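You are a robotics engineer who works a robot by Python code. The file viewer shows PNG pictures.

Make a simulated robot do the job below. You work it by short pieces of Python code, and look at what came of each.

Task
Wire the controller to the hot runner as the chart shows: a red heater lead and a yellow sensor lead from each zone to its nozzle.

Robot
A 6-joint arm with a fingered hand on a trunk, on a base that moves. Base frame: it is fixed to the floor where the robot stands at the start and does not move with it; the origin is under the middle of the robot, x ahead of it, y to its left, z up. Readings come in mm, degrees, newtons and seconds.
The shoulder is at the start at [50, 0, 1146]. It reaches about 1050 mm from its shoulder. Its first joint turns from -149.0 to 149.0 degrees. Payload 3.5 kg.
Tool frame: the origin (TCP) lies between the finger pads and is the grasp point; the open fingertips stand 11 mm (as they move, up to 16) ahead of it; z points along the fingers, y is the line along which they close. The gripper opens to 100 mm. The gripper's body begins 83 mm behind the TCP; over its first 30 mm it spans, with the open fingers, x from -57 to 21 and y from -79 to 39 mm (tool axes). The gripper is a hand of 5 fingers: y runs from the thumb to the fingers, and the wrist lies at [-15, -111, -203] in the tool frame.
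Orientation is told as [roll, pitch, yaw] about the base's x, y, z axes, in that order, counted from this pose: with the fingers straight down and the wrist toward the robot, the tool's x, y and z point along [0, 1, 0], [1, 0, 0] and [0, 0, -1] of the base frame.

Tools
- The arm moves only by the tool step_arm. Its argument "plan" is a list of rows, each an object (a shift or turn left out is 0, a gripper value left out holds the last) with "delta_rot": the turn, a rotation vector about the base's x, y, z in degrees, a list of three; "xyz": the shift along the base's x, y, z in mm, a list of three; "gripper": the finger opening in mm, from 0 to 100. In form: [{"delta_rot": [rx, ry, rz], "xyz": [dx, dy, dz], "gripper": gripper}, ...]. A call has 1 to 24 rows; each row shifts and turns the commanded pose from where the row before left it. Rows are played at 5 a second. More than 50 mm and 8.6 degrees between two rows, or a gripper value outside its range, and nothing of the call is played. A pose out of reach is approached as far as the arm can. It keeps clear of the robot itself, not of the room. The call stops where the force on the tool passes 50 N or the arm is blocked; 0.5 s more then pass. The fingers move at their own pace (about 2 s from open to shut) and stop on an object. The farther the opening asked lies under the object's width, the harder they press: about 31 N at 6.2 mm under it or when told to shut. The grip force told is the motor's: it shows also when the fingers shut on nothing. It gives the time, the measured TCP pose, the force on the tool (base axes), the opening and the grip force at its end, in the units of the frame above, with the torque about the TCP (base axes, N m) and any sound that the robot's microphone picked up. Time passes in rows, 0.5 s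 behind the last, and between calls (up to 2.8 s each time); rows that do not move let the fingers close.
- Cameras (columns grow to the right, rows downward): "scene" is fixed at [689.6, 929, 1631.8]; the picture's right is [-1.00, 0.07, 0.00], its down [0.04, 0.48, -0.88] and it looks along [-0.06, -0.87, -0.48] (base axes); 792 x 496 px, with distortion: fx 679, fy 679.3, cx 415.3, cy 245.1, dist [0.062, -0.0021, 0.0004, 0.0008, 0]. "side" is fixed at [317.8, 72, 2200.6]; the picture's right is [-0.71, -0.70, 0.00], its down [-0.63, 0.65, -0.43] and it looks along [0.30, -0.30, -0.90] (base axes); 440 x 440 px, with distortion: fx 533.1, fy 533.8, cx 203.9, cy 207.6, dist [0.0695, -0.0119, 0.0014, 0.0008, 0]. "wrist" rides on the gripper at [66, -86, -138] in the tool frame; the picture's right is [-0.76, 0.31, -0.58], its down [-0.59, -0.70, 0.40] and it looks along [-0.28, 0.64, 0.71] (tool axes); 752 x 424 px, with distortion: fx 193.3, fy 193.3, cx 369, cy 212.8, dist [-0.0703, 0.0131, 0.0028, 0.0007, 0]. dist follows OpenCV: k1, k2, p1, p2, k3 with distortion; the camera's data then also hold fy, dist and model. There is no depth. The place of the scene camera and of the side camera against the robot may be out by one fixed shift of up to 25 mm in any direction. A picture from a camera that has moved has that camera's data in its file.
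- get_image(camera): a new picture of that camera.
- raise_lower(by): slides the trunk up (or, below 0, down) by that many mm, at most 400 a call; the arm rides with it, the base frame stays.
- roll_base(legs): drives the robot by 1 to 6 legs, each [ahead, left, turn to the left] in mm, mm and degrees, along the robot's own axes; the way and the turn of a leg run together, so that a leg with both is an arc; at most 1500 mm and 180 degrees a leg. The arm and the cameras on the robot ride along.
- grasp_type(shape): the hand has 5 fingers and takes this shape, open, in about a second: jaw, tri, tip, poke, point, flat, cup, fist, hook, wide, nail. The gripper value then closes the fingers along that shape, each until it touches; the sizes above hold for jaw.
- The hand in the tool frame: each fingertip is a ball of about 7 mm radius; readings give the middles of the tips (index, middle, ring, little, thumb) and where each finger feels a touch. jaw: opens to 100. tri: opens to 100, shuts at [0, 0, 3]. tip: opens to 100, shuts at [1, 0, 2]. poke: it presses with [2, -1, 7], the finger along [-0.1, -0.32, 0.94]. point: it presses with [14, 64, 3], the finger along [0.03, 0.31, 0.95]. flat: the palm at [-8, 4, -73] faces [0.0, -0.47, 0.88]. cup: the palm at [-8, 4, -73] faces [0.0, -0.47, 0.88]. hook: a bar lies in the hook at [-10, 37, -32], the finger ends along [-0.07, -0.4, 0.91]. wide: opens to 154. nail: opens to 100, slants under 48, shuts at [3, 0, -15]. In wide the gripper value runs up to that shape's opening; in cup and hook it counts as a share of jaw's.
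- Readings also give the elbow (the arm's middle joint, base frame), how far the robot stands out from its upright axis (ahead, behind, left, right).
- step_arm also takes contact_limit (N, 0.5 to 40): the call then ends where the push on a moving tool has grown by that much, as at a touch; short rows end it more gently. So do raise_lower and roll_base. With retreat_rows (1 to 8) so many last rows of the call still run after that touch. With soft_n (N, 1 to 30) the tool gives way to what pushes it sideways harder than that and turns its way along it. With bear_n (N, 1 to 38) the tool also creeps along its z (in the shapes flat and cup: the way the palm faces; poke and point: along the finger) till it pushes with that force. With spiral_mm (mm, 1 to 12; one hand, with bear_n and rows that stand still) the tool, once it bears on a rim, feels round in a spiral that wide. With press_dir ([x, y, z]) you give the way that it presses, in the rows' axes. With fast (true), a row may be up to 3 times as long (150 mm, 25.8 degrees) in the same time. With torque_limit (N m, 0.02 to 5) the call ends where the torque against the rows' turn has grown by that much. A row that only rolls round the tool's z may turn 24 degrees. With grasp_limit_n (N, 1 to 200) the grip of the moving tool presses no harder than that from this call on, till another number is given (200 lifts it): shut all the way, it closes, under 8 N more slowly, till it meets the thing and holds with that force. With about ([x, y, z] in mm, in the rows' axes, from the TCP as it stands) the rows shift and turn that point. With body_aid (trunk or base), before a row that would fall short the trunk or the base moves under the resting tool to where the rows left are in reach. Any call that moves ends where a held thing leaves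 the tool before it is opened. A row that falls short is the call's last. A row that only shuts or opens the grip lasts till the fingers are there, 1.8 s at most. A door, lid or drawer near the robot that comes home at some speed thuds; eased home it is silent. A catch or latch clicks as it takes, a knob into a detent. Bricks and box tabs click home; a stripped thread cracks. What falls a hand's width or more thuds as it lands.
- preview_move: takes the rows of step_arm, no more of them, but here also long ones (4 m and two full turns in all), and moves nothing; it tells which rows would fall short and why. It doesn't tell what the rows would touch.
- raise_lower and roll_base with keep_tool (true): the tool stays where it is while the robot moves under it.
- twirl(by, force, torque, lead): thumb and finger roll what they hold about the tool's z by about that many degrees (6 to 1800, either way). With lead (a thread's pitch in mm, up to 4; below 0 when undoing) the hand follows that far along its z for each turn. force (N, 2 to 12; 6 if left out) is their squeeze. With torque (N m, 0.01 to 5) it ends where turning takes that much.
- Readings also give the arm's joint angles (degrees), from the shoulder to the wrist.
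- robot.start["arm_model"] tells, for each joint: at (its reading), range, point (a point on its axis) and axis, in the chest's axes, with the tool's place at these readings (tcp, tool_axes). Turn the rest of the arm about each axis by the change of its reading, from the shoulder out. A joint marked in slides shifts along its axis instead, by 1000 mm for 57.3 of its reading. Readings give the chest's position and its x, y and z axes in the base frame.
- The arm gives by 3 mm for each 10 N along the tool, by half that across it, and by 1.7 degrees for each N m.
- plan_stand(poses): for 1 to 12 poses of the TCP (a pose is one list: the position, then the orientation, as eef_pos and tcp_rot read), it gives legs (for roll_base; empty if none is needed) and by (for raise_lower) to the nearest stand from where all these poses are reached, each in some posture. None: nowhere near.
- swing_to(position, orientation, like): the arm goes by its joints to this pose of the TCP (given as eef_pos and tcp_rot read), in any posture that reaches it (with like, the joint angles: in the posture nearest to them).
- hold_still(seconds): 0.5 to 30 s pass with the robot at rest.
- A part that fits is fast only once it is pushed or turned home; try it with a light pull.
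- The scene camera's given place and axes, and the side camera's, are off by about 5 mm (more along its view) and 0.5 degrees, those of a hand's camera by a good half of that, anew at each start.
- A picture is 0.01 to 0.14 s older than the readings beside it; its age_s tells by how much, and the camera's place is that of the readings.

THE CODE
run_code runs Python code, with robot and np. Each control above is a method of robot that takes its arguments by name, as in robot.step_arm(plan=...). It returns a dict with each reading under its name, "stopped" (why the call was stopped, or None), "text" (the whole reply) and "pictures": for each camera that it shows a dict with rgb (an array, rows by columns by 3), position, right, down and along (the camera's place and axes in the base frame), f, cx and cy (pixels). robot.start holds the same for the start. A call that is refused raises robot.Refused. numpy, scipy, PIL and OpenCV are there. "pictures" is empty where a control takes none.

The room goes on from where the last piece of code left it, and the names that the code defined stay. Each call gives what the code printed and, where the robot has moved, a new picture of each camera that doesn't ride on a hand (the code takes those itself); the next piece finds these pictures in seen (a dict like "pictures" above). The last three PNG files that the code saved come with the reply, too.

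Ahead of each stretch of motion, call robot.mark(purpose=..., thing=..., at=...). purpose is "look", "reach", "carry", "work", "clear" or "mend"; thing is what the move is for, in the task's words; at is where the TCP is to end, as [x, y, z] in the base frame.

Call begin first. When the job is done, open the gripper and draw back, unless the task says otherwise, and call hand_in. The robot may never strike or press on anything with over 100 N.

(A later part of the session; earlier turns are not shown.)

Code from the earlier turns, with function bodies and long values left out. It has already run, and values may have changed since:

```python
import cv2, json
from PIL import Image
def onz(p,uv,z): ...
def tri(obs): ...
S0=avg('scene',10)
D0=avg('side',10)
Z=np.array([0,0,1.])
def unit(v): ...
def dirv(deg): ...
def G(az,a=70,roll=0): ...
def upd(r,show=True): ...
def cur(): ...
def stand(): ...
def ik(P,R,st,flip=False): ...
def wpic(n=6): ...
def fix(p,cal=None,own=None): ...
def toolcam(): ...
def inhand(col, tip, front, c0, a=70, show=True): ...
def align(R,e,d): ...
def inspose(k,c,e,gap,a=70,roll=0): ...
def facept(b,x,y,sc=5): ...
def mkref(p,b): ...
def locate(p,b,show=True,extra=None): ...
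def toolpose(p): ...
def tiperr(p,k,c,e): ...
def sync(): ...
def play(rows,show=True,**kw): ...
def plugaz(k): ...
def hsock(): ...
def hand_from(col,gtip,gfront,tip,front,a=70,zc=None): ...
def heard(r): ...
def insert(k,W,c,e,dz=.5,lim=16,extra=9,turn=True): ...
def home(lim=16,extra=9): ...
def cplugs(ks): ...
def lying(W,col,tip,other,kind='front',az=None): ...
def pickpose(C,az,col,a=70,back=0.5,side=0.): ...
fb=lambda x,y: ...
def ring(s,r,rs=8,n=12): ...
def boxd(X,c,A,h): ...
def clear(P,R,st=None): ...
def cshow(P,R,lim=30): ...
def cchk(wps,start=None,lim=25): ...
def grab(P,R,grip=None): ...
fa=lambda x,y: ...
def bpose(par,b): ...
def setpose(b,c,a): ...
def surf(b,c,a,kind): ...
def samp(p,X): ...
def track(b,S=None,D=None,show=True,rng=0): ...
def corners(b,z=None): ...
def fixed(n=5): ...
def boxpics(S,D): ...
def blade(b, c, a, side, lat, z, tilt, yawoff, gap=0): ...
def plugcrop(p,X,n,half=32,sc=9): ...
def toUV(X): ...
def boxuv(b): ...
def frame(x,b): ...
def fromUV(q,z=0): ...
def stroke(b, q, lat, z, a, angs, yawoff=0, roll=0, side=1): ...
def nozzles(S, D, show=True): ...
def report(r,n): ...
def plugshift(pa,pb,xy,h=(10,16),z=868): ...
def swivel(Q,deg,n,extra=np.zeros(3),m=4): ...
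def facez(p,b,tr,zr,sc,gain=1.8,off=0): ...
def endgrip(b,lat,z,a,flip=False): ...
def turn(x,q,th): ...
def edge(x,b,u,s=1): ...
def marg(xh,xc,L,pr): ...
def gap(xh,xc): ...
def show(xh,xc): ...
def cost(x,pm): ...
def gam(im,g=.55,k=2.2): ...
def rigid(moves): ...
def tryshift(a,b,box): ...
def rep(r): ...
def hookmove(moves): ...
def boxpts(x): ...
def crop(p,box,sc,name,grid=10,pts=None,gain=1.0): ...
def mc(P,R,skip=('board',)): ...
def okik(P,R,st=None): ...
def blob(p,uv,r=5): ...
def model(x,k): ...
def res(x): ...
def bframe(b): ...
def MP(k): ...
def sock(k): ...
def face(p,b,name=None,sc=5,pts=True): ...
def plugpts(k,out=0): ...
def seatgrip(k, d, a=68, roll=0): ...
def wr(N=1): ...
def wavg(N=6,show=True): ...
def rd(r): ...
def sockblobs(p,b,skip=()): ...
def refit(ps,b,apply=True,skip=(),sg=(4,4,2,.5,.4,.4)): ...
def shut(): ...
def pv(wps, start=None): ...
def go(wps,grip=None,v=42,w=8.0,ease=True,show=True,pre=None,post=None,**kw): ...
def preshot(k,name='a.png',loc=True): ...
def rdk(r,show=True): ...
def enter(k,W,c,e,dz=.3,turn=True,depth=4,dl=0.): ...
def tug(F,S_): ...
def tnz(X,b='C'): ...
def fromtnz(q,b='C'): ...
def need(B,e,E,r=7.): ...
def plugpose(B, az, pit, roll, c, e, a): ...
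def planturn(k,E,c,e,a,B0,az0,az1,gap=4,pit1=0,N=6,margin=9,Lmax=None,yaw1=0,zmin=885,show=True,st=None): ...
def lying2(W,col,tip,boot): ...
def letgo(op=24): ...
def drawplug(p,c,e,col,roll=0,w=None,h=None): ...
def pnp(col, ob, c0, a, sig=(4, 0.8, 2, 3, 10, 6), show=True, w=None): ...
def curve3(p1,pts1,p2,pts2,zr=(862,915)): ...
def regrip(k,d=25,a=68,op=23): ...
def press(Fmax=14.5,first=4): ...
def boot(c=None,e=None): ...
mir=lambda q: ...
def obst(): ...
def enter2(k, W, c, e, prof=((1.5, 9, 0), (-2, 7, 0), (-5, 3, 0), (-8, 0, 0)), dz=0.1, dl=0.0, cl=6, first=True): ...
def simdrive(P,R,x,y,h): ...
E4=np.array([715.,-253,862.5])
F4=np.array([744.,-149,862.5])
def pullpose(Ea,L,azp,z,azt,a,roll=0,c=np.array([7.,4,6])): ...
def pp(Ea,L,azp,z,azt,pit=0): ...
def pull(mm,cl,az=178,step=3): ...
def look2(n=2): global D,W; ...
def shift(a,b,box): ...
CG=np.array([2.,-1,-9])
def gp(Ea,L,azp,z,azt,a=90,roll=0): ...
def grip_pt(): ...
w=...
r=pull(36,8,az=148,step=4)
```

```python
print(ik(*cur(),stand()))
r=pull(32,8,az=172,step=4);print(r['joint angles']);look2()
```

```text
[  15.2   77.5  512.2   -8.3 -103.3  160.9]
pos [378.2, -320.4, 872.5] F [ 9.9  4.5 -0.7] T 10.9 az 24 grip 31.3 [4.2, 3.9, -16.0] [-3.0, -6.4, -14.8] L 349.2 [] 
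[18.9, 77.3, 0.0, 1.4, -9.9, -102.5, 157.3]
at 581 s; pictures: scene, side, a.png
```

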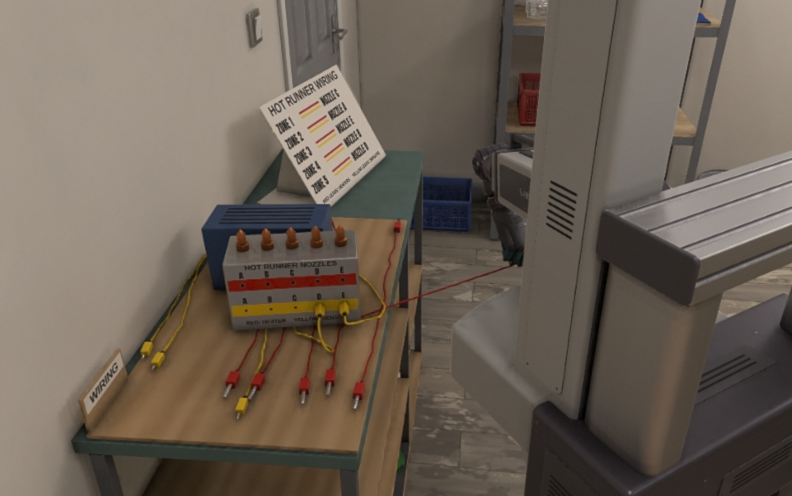

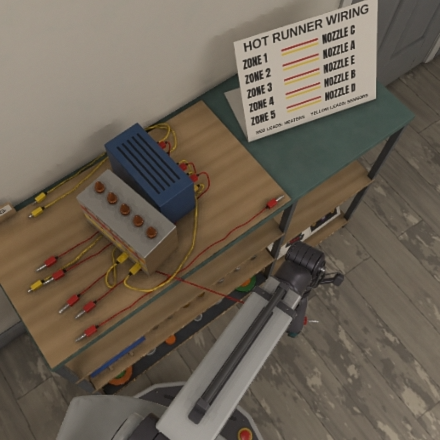

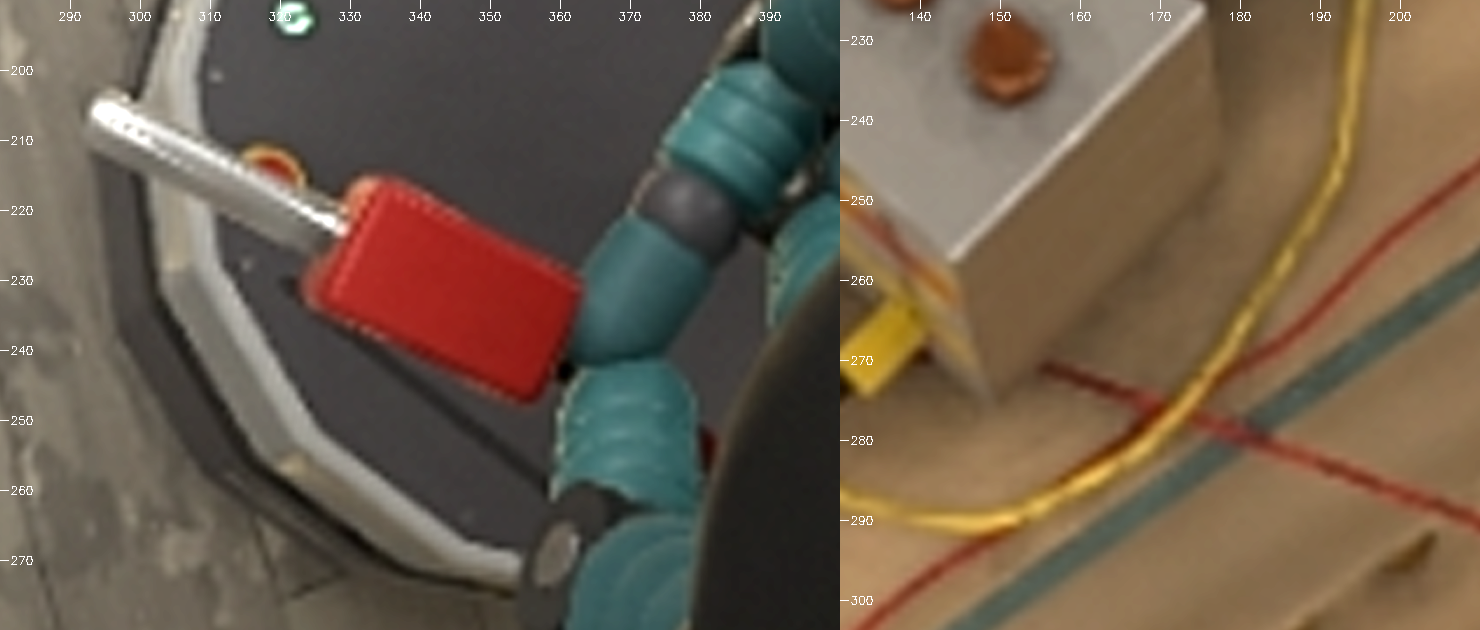

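```python
for i in range(3):
    r=pull(15,8,az=170,step=5)
    if np.linalg.norm(r['force'])<2.5 or r['stopped']: break
print(r['joint angles']);look2()
```

```text
pos [361.2, -318.5, 874.1] F [ 8.9  3.4 -0.9] T 9.6 az 21 grip 30.7 [4.2, 3.9, -16.0] [-3.0, -6.4, -14.8] L 365.6 [] 
pos [348.2, -315.0, 874.5] F [ 7.8  4.  -0.5] T 8.8 az 27 grip 30.7 [4.2, 3.9, -16.0] [-3.0, -6.4, -14.8] L 377.8 [] 
pos [331.5, -312.9, 873.1] F [ 6.   1.9 -0.5] T 6.3 az 18 grip 31.1 [4.2, 3.9, -16.0] [-3.0, -6.4, -14.8] L 393.8 [] 
[24.2, 77.0, 0.0, 0.7, -12.2, -101.2, 152.2]
at 584 s; pictures: scene, side, a.png
```

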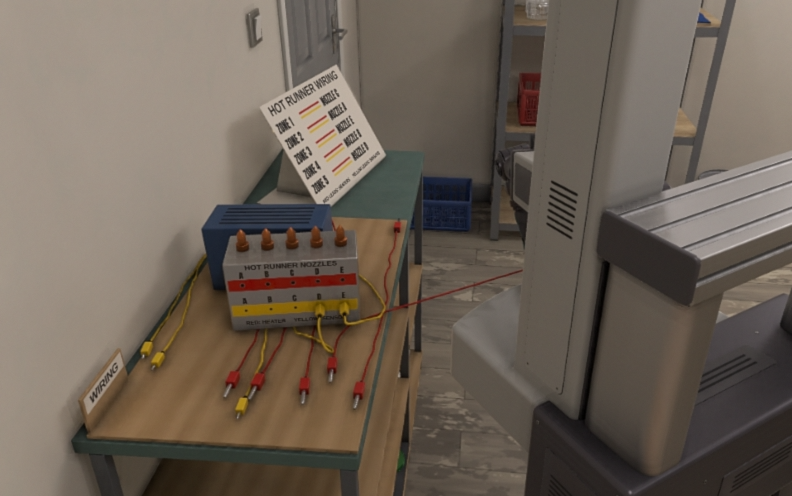

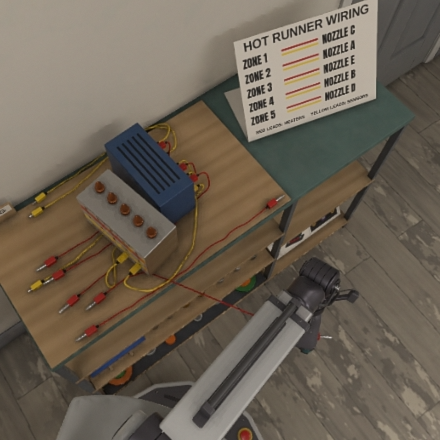

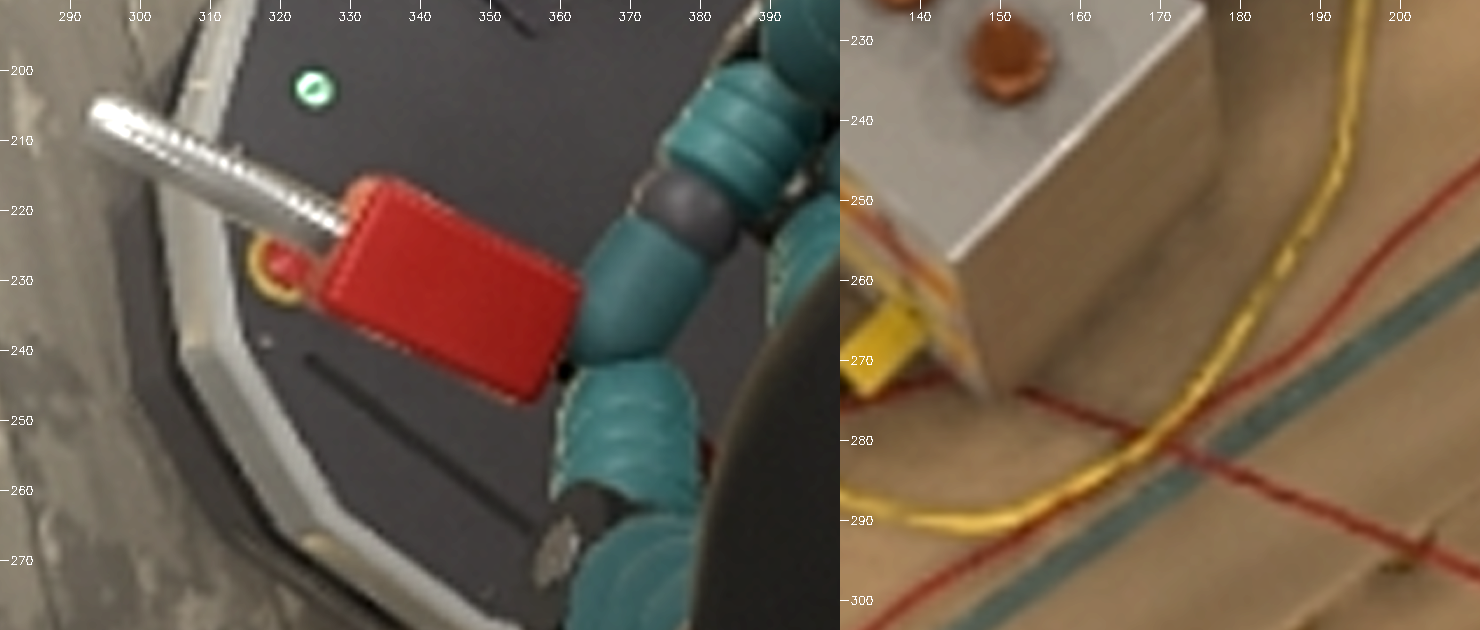

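```python
for i in range(3):
    r=pull(10,6,az=176,step=5)
    if np.linalg.norm(r['force'])<2.2 or r['stopped']: break
print(r['joint angles']);look2(4)
```

```text
pos [321.4, -313.2, 873.3] F [ 5.6  1.7 -0.6] T 5.9 az 17 grip 30.9 [4.2, 3.9, -16.0] [-3.0, -6.4, -14.8] L 403.8 [] 
pos [310.0, -311.7, 873.6] F [4.9 1.6 0.2] T 5.2 az 18 grip 30.9 [4.2, 3.9, -16.0] [-3.0, -6.4, -14.8] L 414.9 [] 
pos [300.9, -311.6, 873.4] F [ 5.1  2.3 -1.3] T 5.7 az 24 grip 30.8 [4.2, 3.9, -16.0] [-3.0, -6.4, -14.8] L 423.8 [] 
[27.8, 77.0, 0.0, 0.6, -13.6, -100.4, 148.7]
at 587 s; pictures: scene, side, a.png
```

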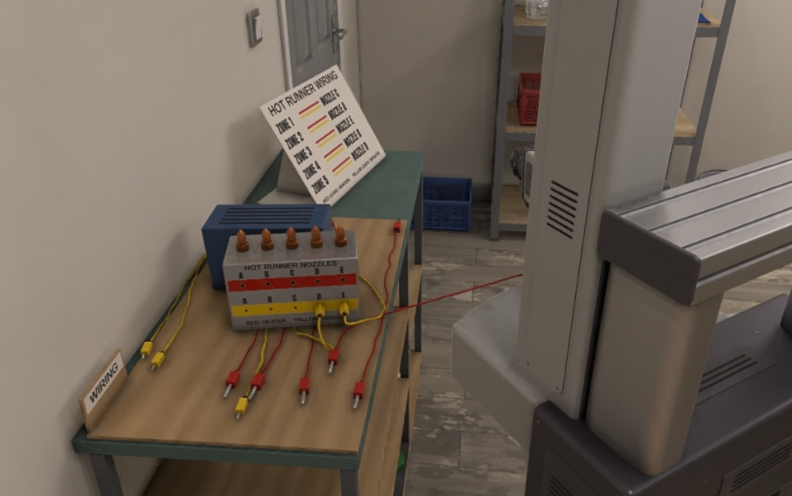

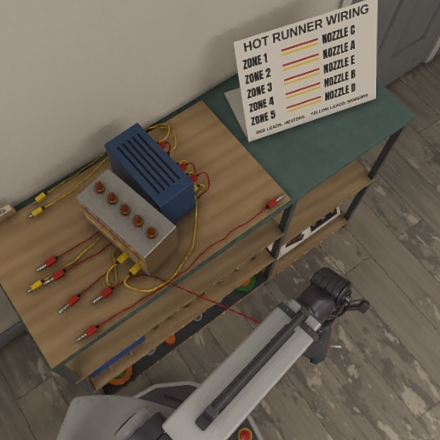

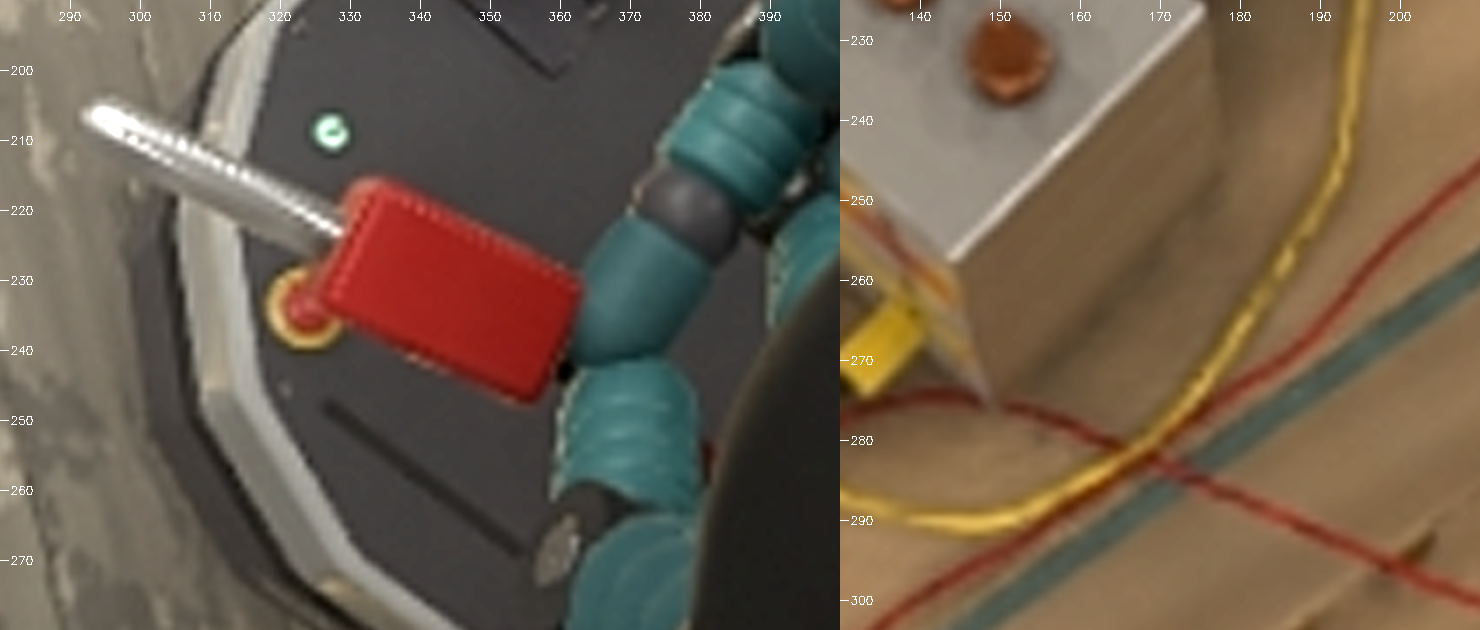

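```python
r=upd(robot.hold_still(seconds=.5));S,D=fixed(8)
Image.fromarray(np.hstack([crop(S,(300,280,400,390),8,None,grid=10,gain=1.6),crop(D,(90,230,200,340),8,None,grid=10,gain=1.4)])).save('a.png')
```

```text
t 587.4 pos [301.0, -311.7, 873.3] rpy [-0.4, 10.0, 121.1] F [4.9, 2.7, -0.4] w 0.0 31.1 q [27.8, 76.9, 0.0, 0.6, -13.7, -100.4, 148.8]  
    mean force: [4.65, 1.77, -0.55] | touch: [[5.3, 1.9, -9.8], -, -, -, [3.0, -1.9, -8.5]] | stops so far: 1, the hardest at 51 N
at 587 s; pictures: scene, side, a.png
```

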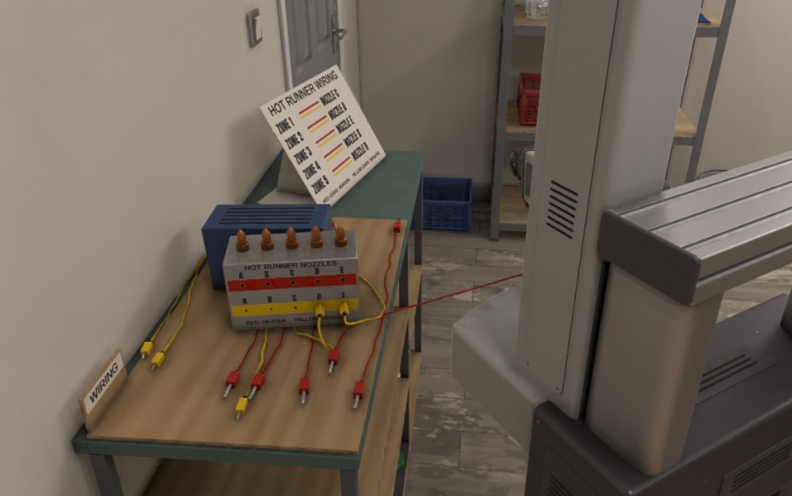

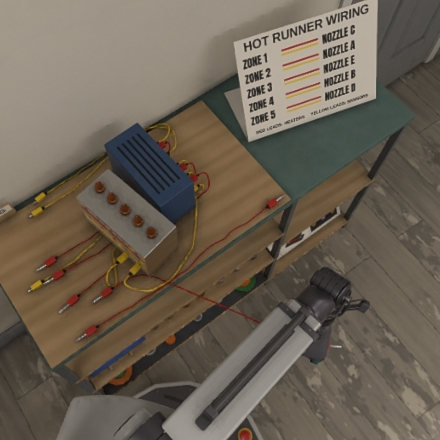

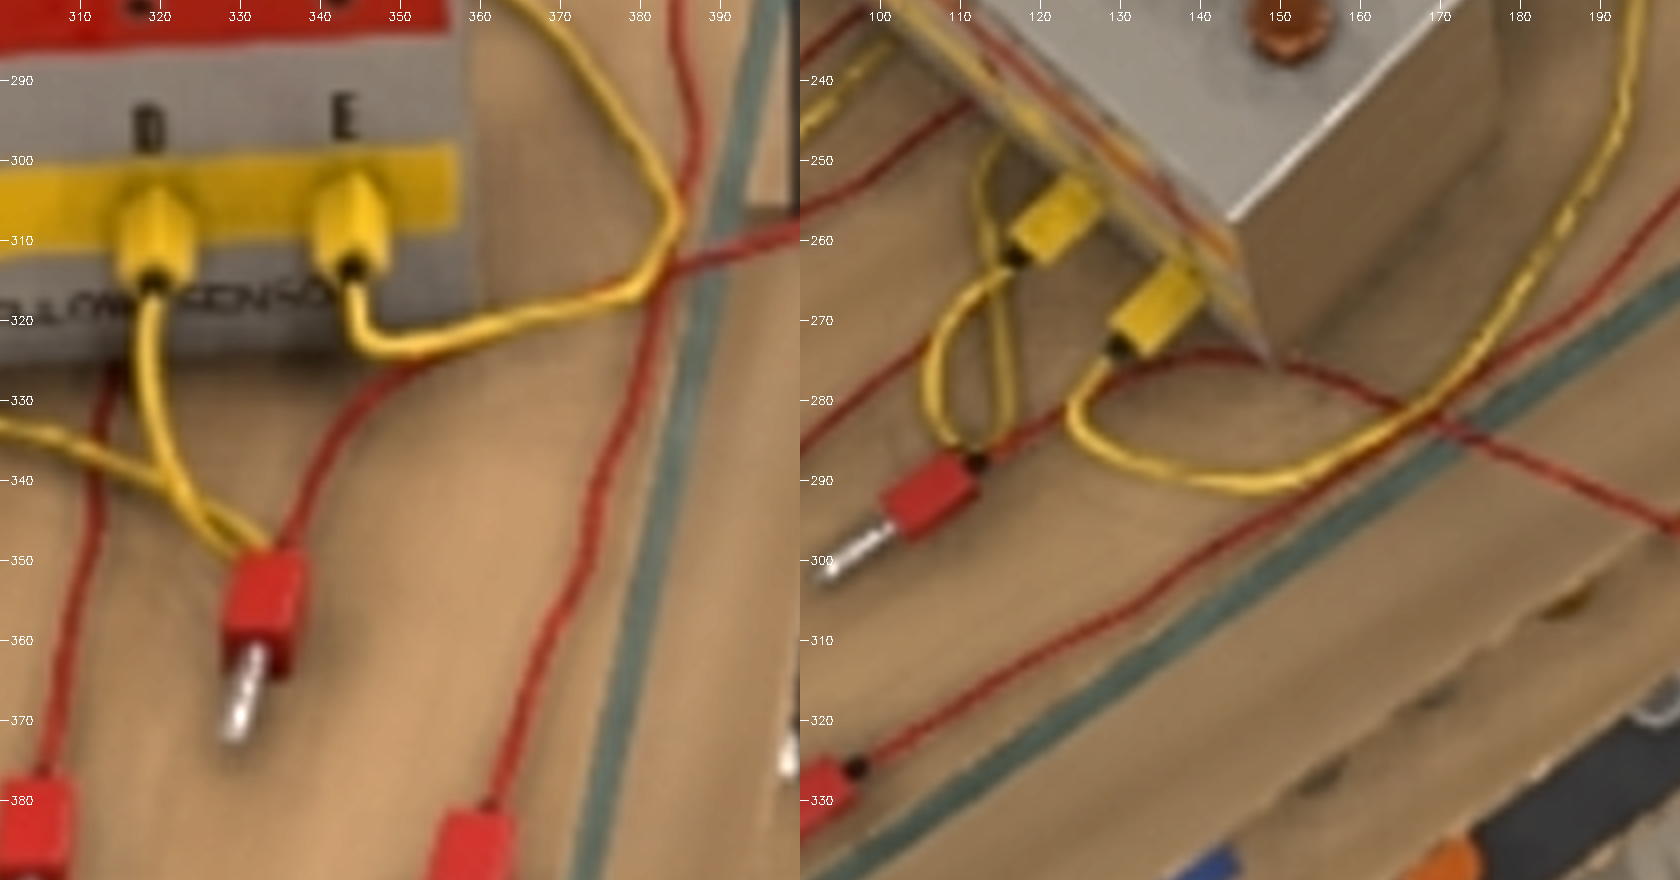

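```python
for i in range(4):
    r=pull(8,6,az=176,step=4)
    if np.linalg.norm(r['force'])<2.2 or r['stopped']: break
print(r['joint angles']);S,D=fixed(6)
Image.fromarray(np.hstack([crop(S,(300,280,400,390),8,None,grid=10,gain=1.6),crop(D,(90,230,200,340),8,None,grid=10,gain=1.4)])).save('a.png')
```

```text
pos [293.0, -310.6, 873.9] F [ 3.1  1.6 -0.3] T 3.5 az 27 grip 30.9 [4.2, 3.9, -16.0] [-3.0, -6.4, -14.8] L 431.5 [] 
pos [284.3, -310.5, 875.7] F [3.5 1.  0.5] T 3.7 az 16 grip 31.0 [4.2, 3.9, -16.0] [-3.0, -6.4, -14.8] L 440.2 [] 
pos [275.9, -309.8, 874.6] F [ 0.2 -0.1  0. ] T 0.2 az -27 grip 30.3 [4.2, 3.9, -16.0] [-3.0, -6.4, -14.8] L 448.4 [] 
[30.7, 77.0, 0.0, 0.5, -14.9, -99.8, 145.9]
at 590 s; pictures: scene, side, a.png
```

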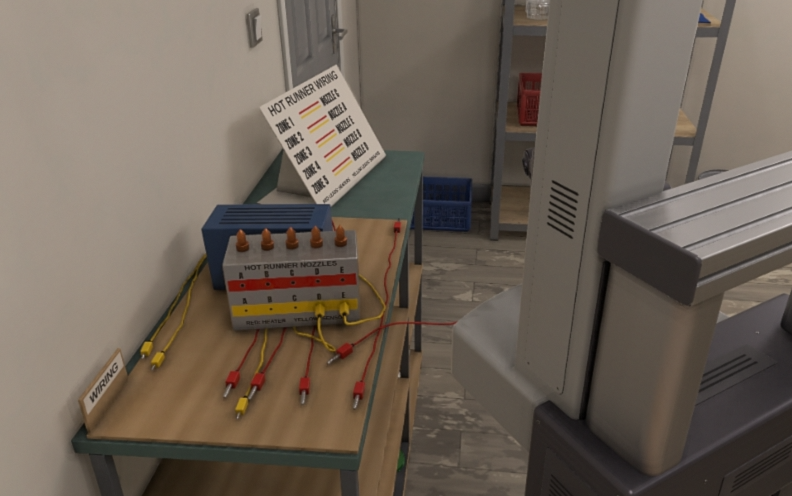

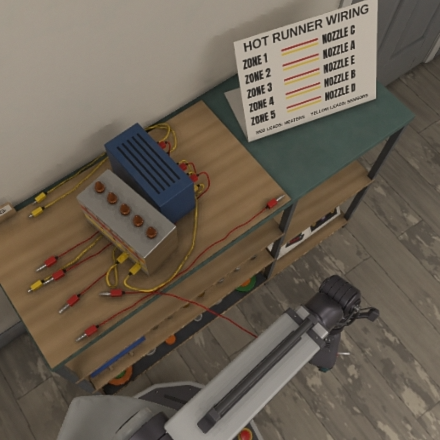

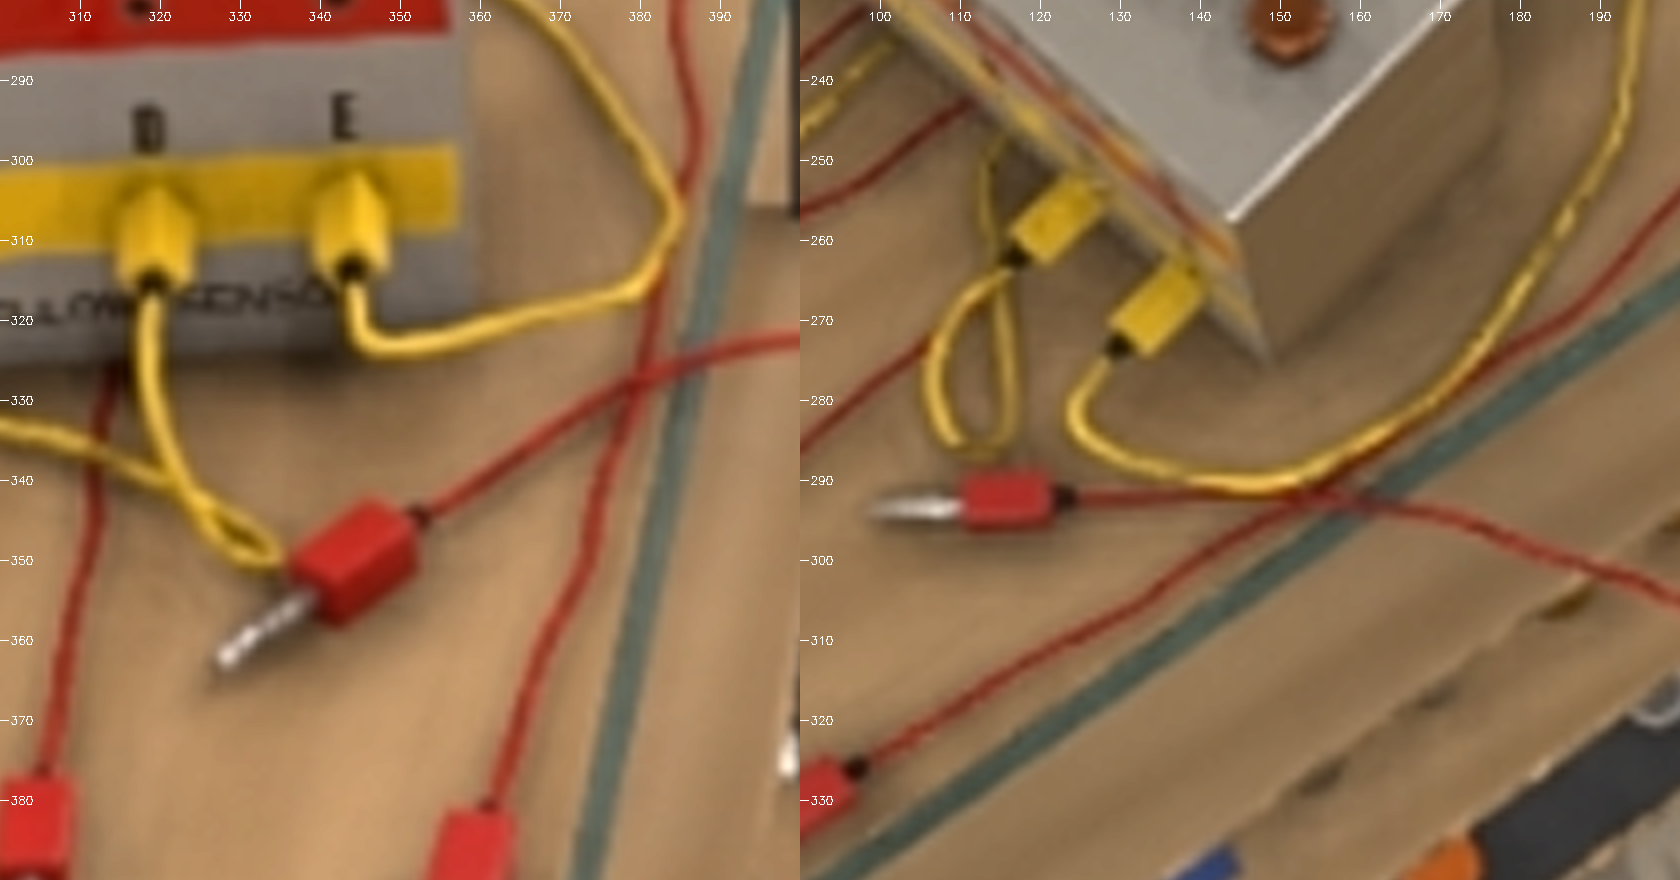

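```python
def gq(B,azt,a=90,roll=0):
    R_=G(azt,a,roll);return np.array(B,float)-R_@CG,R_
w=[gq((330,-370,925),-143,90,8),gq((420,-445,965),-130,90,5),gq((560,-520,990),-110,90,2),gq((690,-550,975),-82),gq((765,-535,925),-58),gq((785,-520,882),-50),gq((786,-519,868),-50)]
HB=np.array([720,-85,868.]);print([round(np.linalg.norm(p+r_@CG-HB)) for p,r_ in w])
print(cchk(w),pv(w))
```

```text
[486, 479, 479, 478, 456, 440, 439]
rows 18 ok min [ -15.7   76.9  485.9  -37.3 -113.4   98.5] max [ 30.5  88.7 768.1 -14.8 -83.3 146.2]
clearance {'board': (3, 'thumb', 18), 'noz': (22, 'boom', 18), 'C': (24, 'boom', 18), 'C_R0': (24, 'wrist', 18), 'C_R1': (18, 'wrist', 18), 'loopR3': (21, 'heel', 18), 'loopR2': (16, 'wrist', 18)}
True (True, 'every row is in reach')
at 590 s; pictures: scene, side
```

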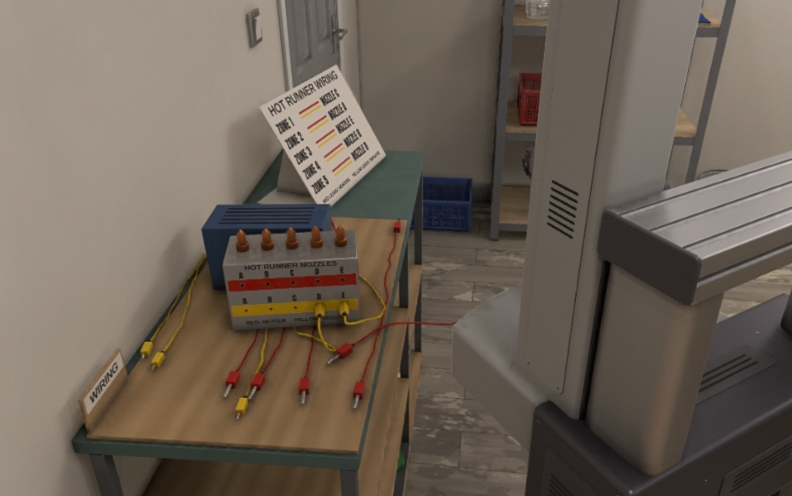

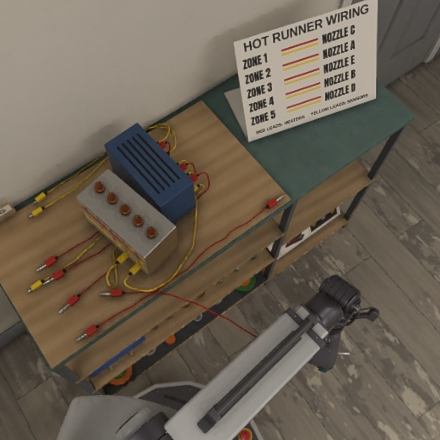

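```python
robot.mark(purpose='carry',thing='freed red heater plug back onto the board',at=w[-1][0].tolist())
r=go(w[:5],v=36)
S,D=fixed(6);W=wpic(4)
Image.fromarray(np.hstack([crop(S,(300,200,420,400),5,None,grid=20,gain=1.5),crop(D,(90,150,290,350),5,None,grid=20,gain=1.4)])).save('a.png')
Image.fromarray(crop(W,(200,100,752,424),2.4,None,grid=50,gain=1.5)).save('b.png')
```

```text
t 595.2 pos [764.3, -534.8, 915.7] rpy [-0.1, -0.1, -148.1] F [0.5, -0.7, -0.2] w 0.0 31.5 q [-13.4, 83.6, 0.0, 16.2, -36.5, -90.5, 101.0]  
    joints allow a turn about the tool's z of: [30.0, -190.0] | stops so far: 1, the hardest at 51 N
at 599 s; pictures: scene, side, a.png, b.png
```

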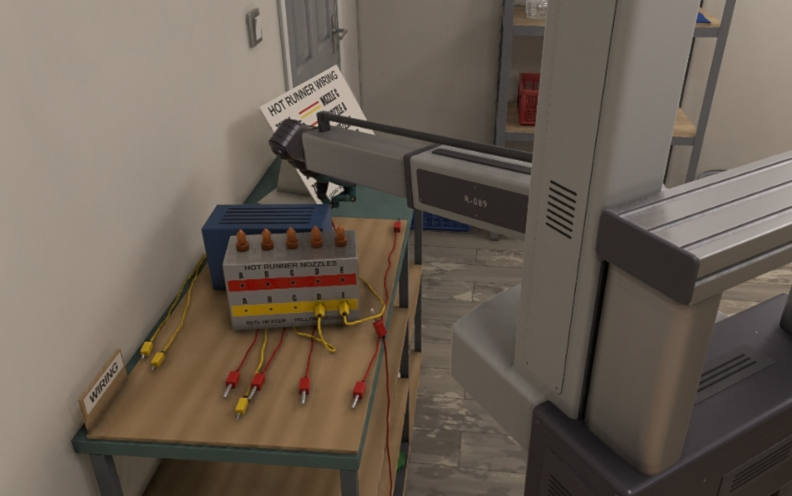

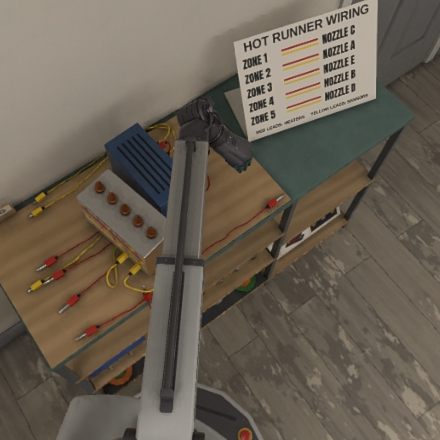

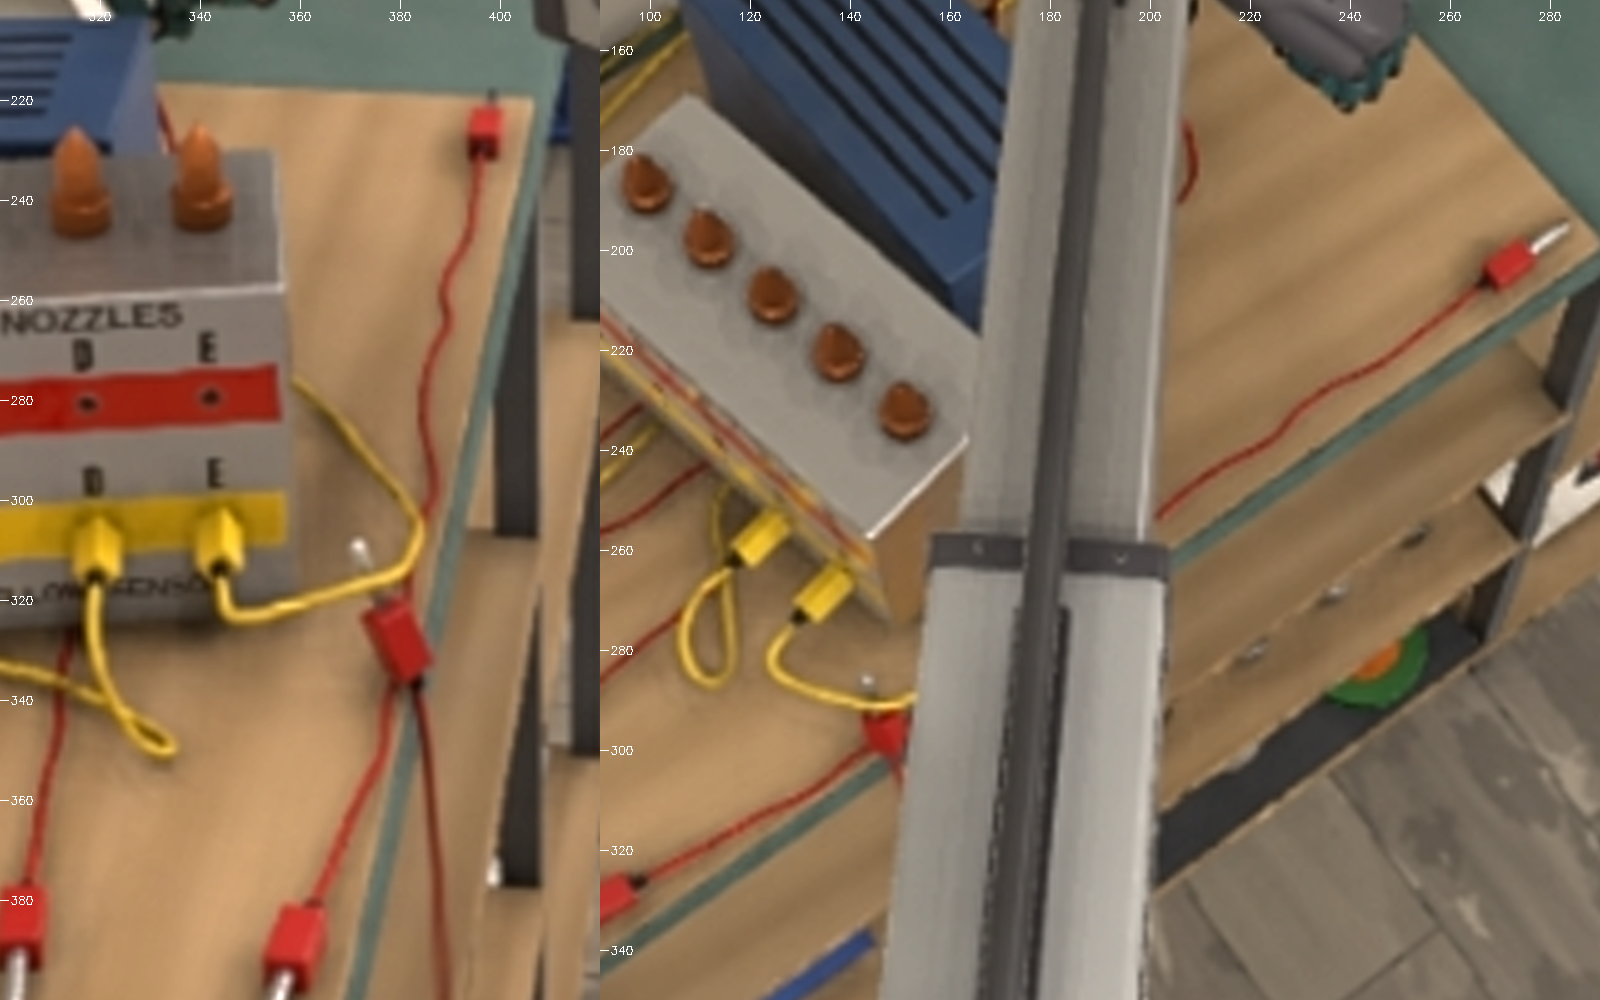

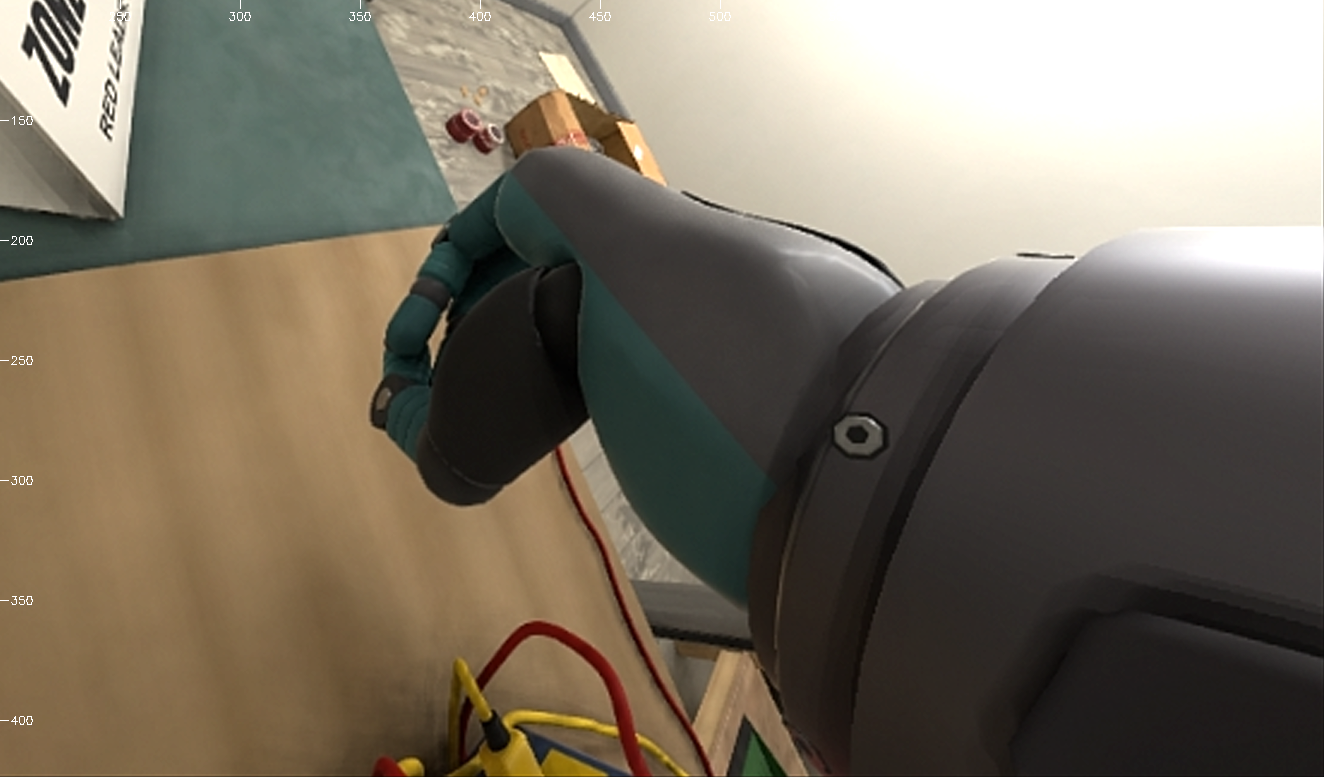

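```python
print(r['text'])
S1,D1=S,D;S,D=fixed(8)
Image.fromarray(np.hstack([crop(S1,(355,295,400,355),12,None,grid=5,gain=1.6),crop(S,(355,295,400,355),12,None,grid=5,gain=1.6),crop(D,(125,270,170,330),12,None,grid=5,gain=1.4)])).save('a.png')
Image.fromarray(crop(S,(330,280,470,496),5,None,grid=20,gain=1.8)).save('b.png')
```

```text
t: 595.2
eef_pos: [764.3, -534.8, 915.7]
tcp_rot: [-0.1, -0.1, -148.1]
force: [0.5, -0.7, -0.2]
moment: [0.04, -0.04, -0.01]
grip_width: 0.0
grasp_force: 31.5
shape: nail
fingertips: [[7.4, -4.3, -25.2], [-8.4, -11.7, -32.7], [-23.0, -15.7, -41.6], [-33.5, -15.2, -49.5], [-0.9, -2.7, -14.1]]
joint angles: [-13.4, 83.6, 0.0, 16.2, -36.5, -90.5, 101.0]
elbow: [783.7, -390.6, 1130.3]
joints allow a turn about the tool's z of: [30.0, -190.0]
trunk travel left (down, up): [-699.0, 11.0]
robot x, y, heading: [331.4, 148.7, -62.2]
stands out: [886.0, 342.0, 310.0, 310.0]
chest position: [332.0, 152.6, 1203.3]
chest axes: [[0.4617, -0.8871, 0.0003], [0.8871, 0.4617, -0.001], [0.0007, 0.0007, 1.0]]
stops so far: 1, the hardest at 51 N
at 605 s; pictures: a.png, b.png
```

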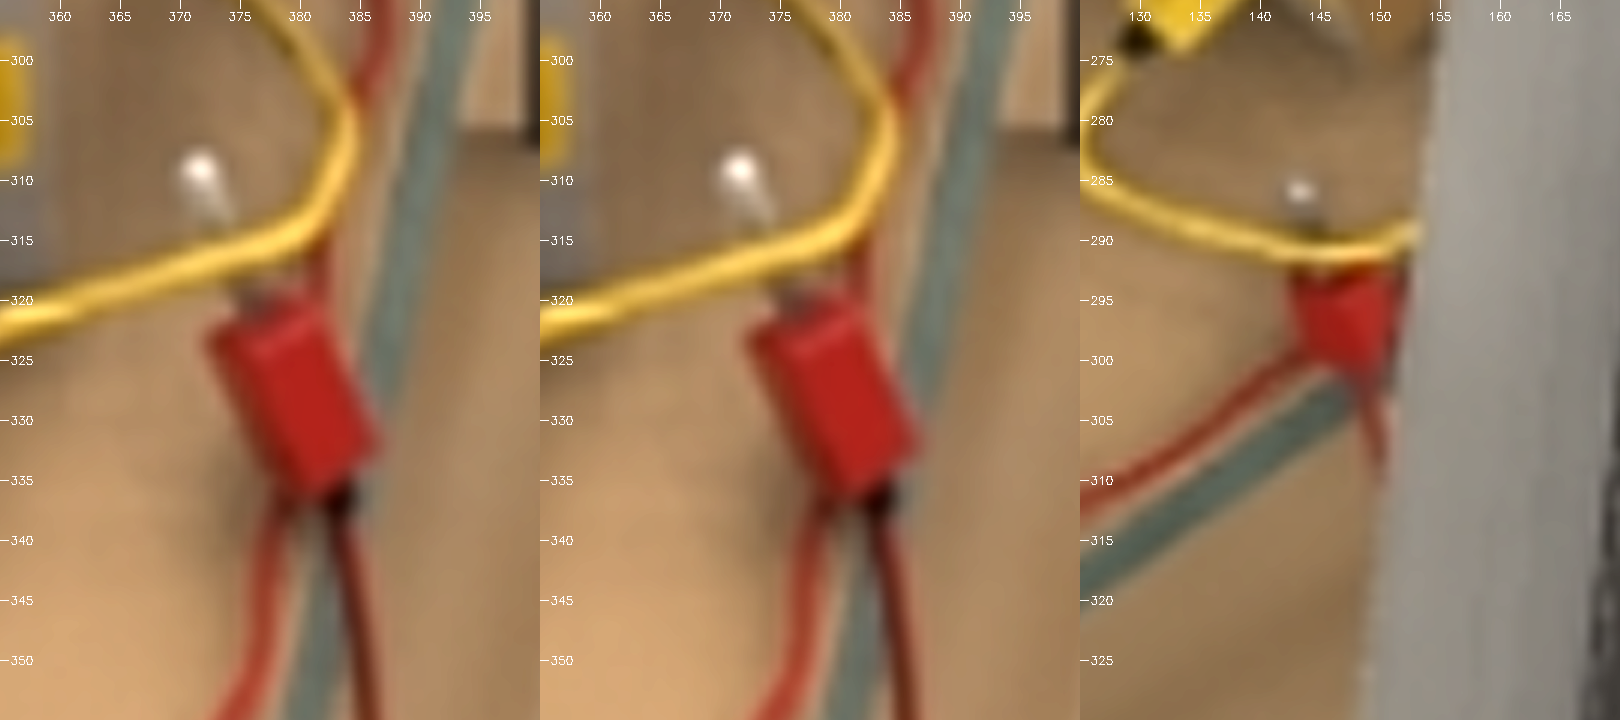

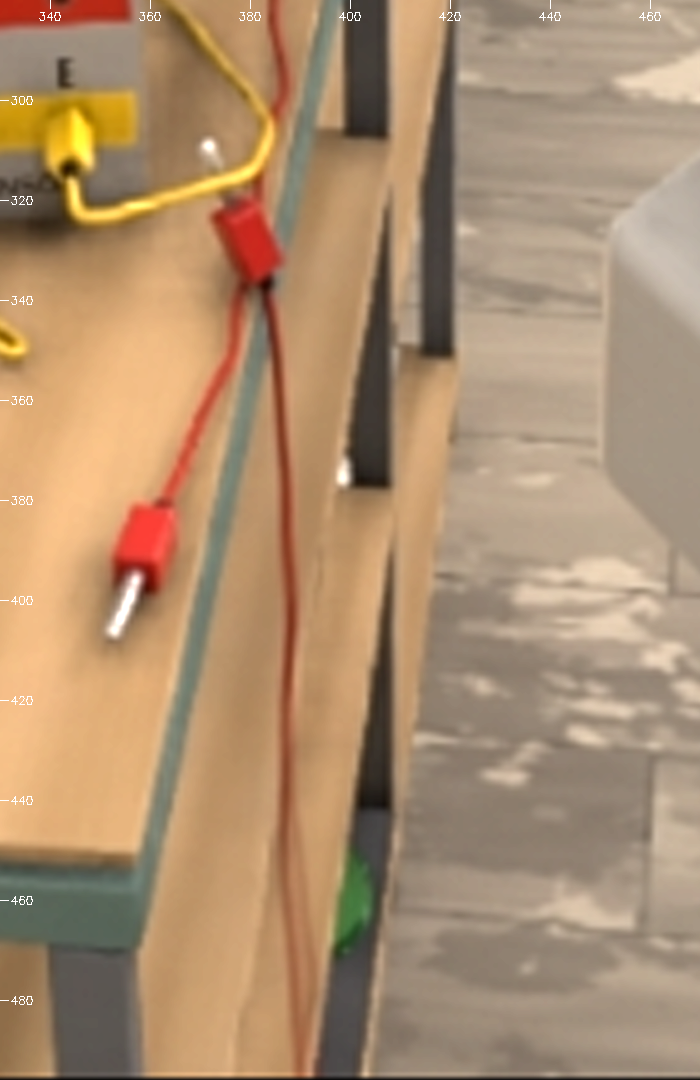

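```python
qs,qd=fix(S),fix(D)
Tt,e1_=tri([(qs,(371.7,308.3)),(qd,(143.3,285.6))]);Tb,e2_=tri([(qs,(383.3,337.5)),(qd,(149,303))]);Tc,e3_=tri([(qs,(379.3,328)),(qd,(147,296.3))])
print(Tt,e1_,Tb,e2_,Tc,e3_,np.linalg.norm(Tt-Tb),np.linalg.norm(Tt-Tc))
e_=unit(Tt-Tb);print('az',np.degrees(np.arctan2(e_[1],e_[0])),'pitch',np.degrees(np.arcsin(e_[2])))
Yp=curve3(S,[(350,323),(360,321),(370,317.5),(376,315.7),(381,313),(384,306)],D,[(125,284),(130,287.5),(137,290),(146,291),(152,290),(160,286),(170,279)],zr=(862,915));print(Yp.round())
print(onz(qs,[(381,340),(384,325),(377,360)],859.8),onz(qs,[(384,340),(387,325),(380,360)],856))
print(tri([(qs,(386,352)),(qd,(150,309))]))
```

```text
[ 687.3 -115.5  919.5] [0.11028209327407812, 0.11028209327407058] [ 664.7 -103.8  859.4] [3.4089837487615076, 3.408983748761557] [ 673.6 -109.   878.6] [1.2367222062352612, 1.2367222062351235] 65.28664300423853 43.63210620229307
az -27.35487095246143 pitch 67.01371354782053
[-190. -278.  908.] 0.4 907 910
[-208. -273.  910.] 0.1 908 912
[-225. -263.  910.] 0.0 908 912
[-235. -252.  907.] 0.1 904 910
[-243. -239.  904.] 0.1 862 908
[-243. -179.  878.] 0.2 877 914
[[ 727.  -88.  908.]
 [ 709.  -91.  910.]
 [ 691. -100.  910.]
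 [ 680. -109.  907.]
 [ 671. -122.  904.]
 [ 664. -181.  878.]]
[[ 672.3  -97.9  859.8]
 [ 665.5 -144.4  859.8]
 [ 680.8  -40.5  859.8]] [[ 666.7 -102.5  856. ]
 [ 659.7 -149.2  856. ]
 [ 675.5  -44.8  856. ]]
(array([660. , -98.7, 829. ]), [3.96112562891707, 3.9611256289170247])
at 605 s; pictures: none, as the robot has not moved
```

```python
Tc=np.array([673.6,-109,878.6])
poses=dict(pre=(Tc-G(-42,20)[:,2]*60+Z*15,G(-42,22)),grasp=(Tc,G(-42,18)),out=(Tc-dirv(-15)*60,G(-42,40)),up1=([620,-130,1150],G(-42,20)),up2=([625,-200,1490],G(-42,10)),land=([700,-490,1480],G(-42,10)),lay1=([700,-300,1250],G(-30,30)),lay2=([715,-100,1020],G(20,60)),lay3=([760,30,880],G(70,82)),
  Y5=(np.array([741,-120,912.]),G(-87.5,68)),Y4=(np.array([832,-110,912.]),G(-87.5,68)),R5=(np.array([713,47,873.]),G(78,72)))
for st in [(130,375,-45,1203),(150,300,-45,1203),(110,250,-45,1203),(140,330,-55,1203)]:
    print(st,toUV(np.array([st[0],st[1],0])))
    for nm,(P_,R_) in poses.items(): print('  ',nm,ik(np.array(P_,float),R_,st).round())
Image.fromarray(np.hstack([cv2.resize(S0['rgb'],None,fx=1.1,fy=1.1),cv2.resize(D0['rgb'],(545,546))[:546]])).save('a.png') if False else None
Image.fromarray(cv2.resize(D['rgb'],None,fx=2.2,fy=2.2)).save('a.png')
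```

```text
(130, 375, -45, 1203) [ 69.1 390.7]
   pre [ -19.   63.  498.  -89.  -51. -173.]
   grasp [ -17.   61.  566.  -95.  -51. -165.]
   out [-14.  66. 511. -69. -50. 159.]
   up1 [-12.  90. 460. -69. -49. 153.]
   up2 [ -5. 122. 587. -51. -55. 126.]
   land [  8. 111. 819. -44. -39. 125.]
   lay1 [  1. 102. 638. -34. -43. 108.]
   lay2 [ -2.  88. 550.   6. -43.  35.]
   lay3 [-12.  78. 581.  21. -44. -21.]
   Y5 [ -17.   82.  781.  -36. -105.  155.]
   Y4 [ -21.   83.  858.  -35. -108.  157.]
   R5 [ -6.  75. 563.  38. -53. -38.]
(150, 300, -45, 1203) [100.7 319.8]
   pre [ -27.   60.  457.  -87.  -59. -169.]
   grasp [ -24.   58.  523.  -93.  -57. -162.]
   out [-22.  64. 464. -69. -55. 165.]
   up1 [-19.  90. 406. -71. -56. 156.]
   up2 [-11. 125. 536. -54. -61. 126.]
   land [  6. 113. 753. -46. -42. 125.]
   lay1 [ -3. 104. 573. -37. -47. 111.]
   lay2 [ -7.  88. 486.   1. -42.  42.]
   lay3 [-18.  76. 528.  16. -41. -14.]
   Y5 [ -22.   81.  731.  -34. -107.  159.]
   Y4 [ -25.   82.  811.  -33. -110.  161.]
   R5 [-11.  74. 504.  37. -48. -34.]
(110, 250, -45, 1203) [ 69.1 264.1]
   pre [ -35.   62.  480.  -82.  -66. -170.]
   grasp [ -32.   60.  544.  -89.  -63. -164.]
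   out [-30.  65. 483. -67. -62. 167.]
   up1 [-27.  90. 424. -72. -64. 159.]
   up2 [-19. 124. 544. -61. -66. 131.]
   land [  0. 114. 743. -51. -46. 130.]
   lay1 [ -9. 104. 573. -43. -51. 117.]
   lay2 [-15.  88. 491.  -7. -42.  53.]
   lay3 [-25.  77. 544.  10. -40.  -4.]
   Y5 [ -26.   82.  750.  -32. -110.  163.]
   Y4 [ -29.   83.  833.  -31. -112.  165.]
   R5 [-19.  74. 514.  33. -44. -26.]
(140, 330, -55, 1203) [ 86.  347.8]
   pre [ -35.   62.  478.  -87.  -57. -171.]
   grasp [ -32.   60.  545.  -93.  -55. -164.]
   out [-30.  65. 487. -69. -54. 163.]
   up1 [-27.  90. 432. -70. -54. 155.]
   up2 [-20. 123. 559. -54. -59. 127.]
   land [ -4. 112. 780. -46. -41. 126.]
   lay1 [-12. 103. 601. -37. -46. 111.]
   lay2 [-16.  88. 515.   2. -42.  40.]
   lay3 [-26.  77. 554.  17. -42. -15.]
   Y5 [ -30.   82.  756.  -34. -107.  157.]
   Y4 [ -34.   83.  836.  -33. -109.  160.]
   R5 [-20.  75. 531.  37. -50. -35.]
at 605 s; pictures: a.png
```

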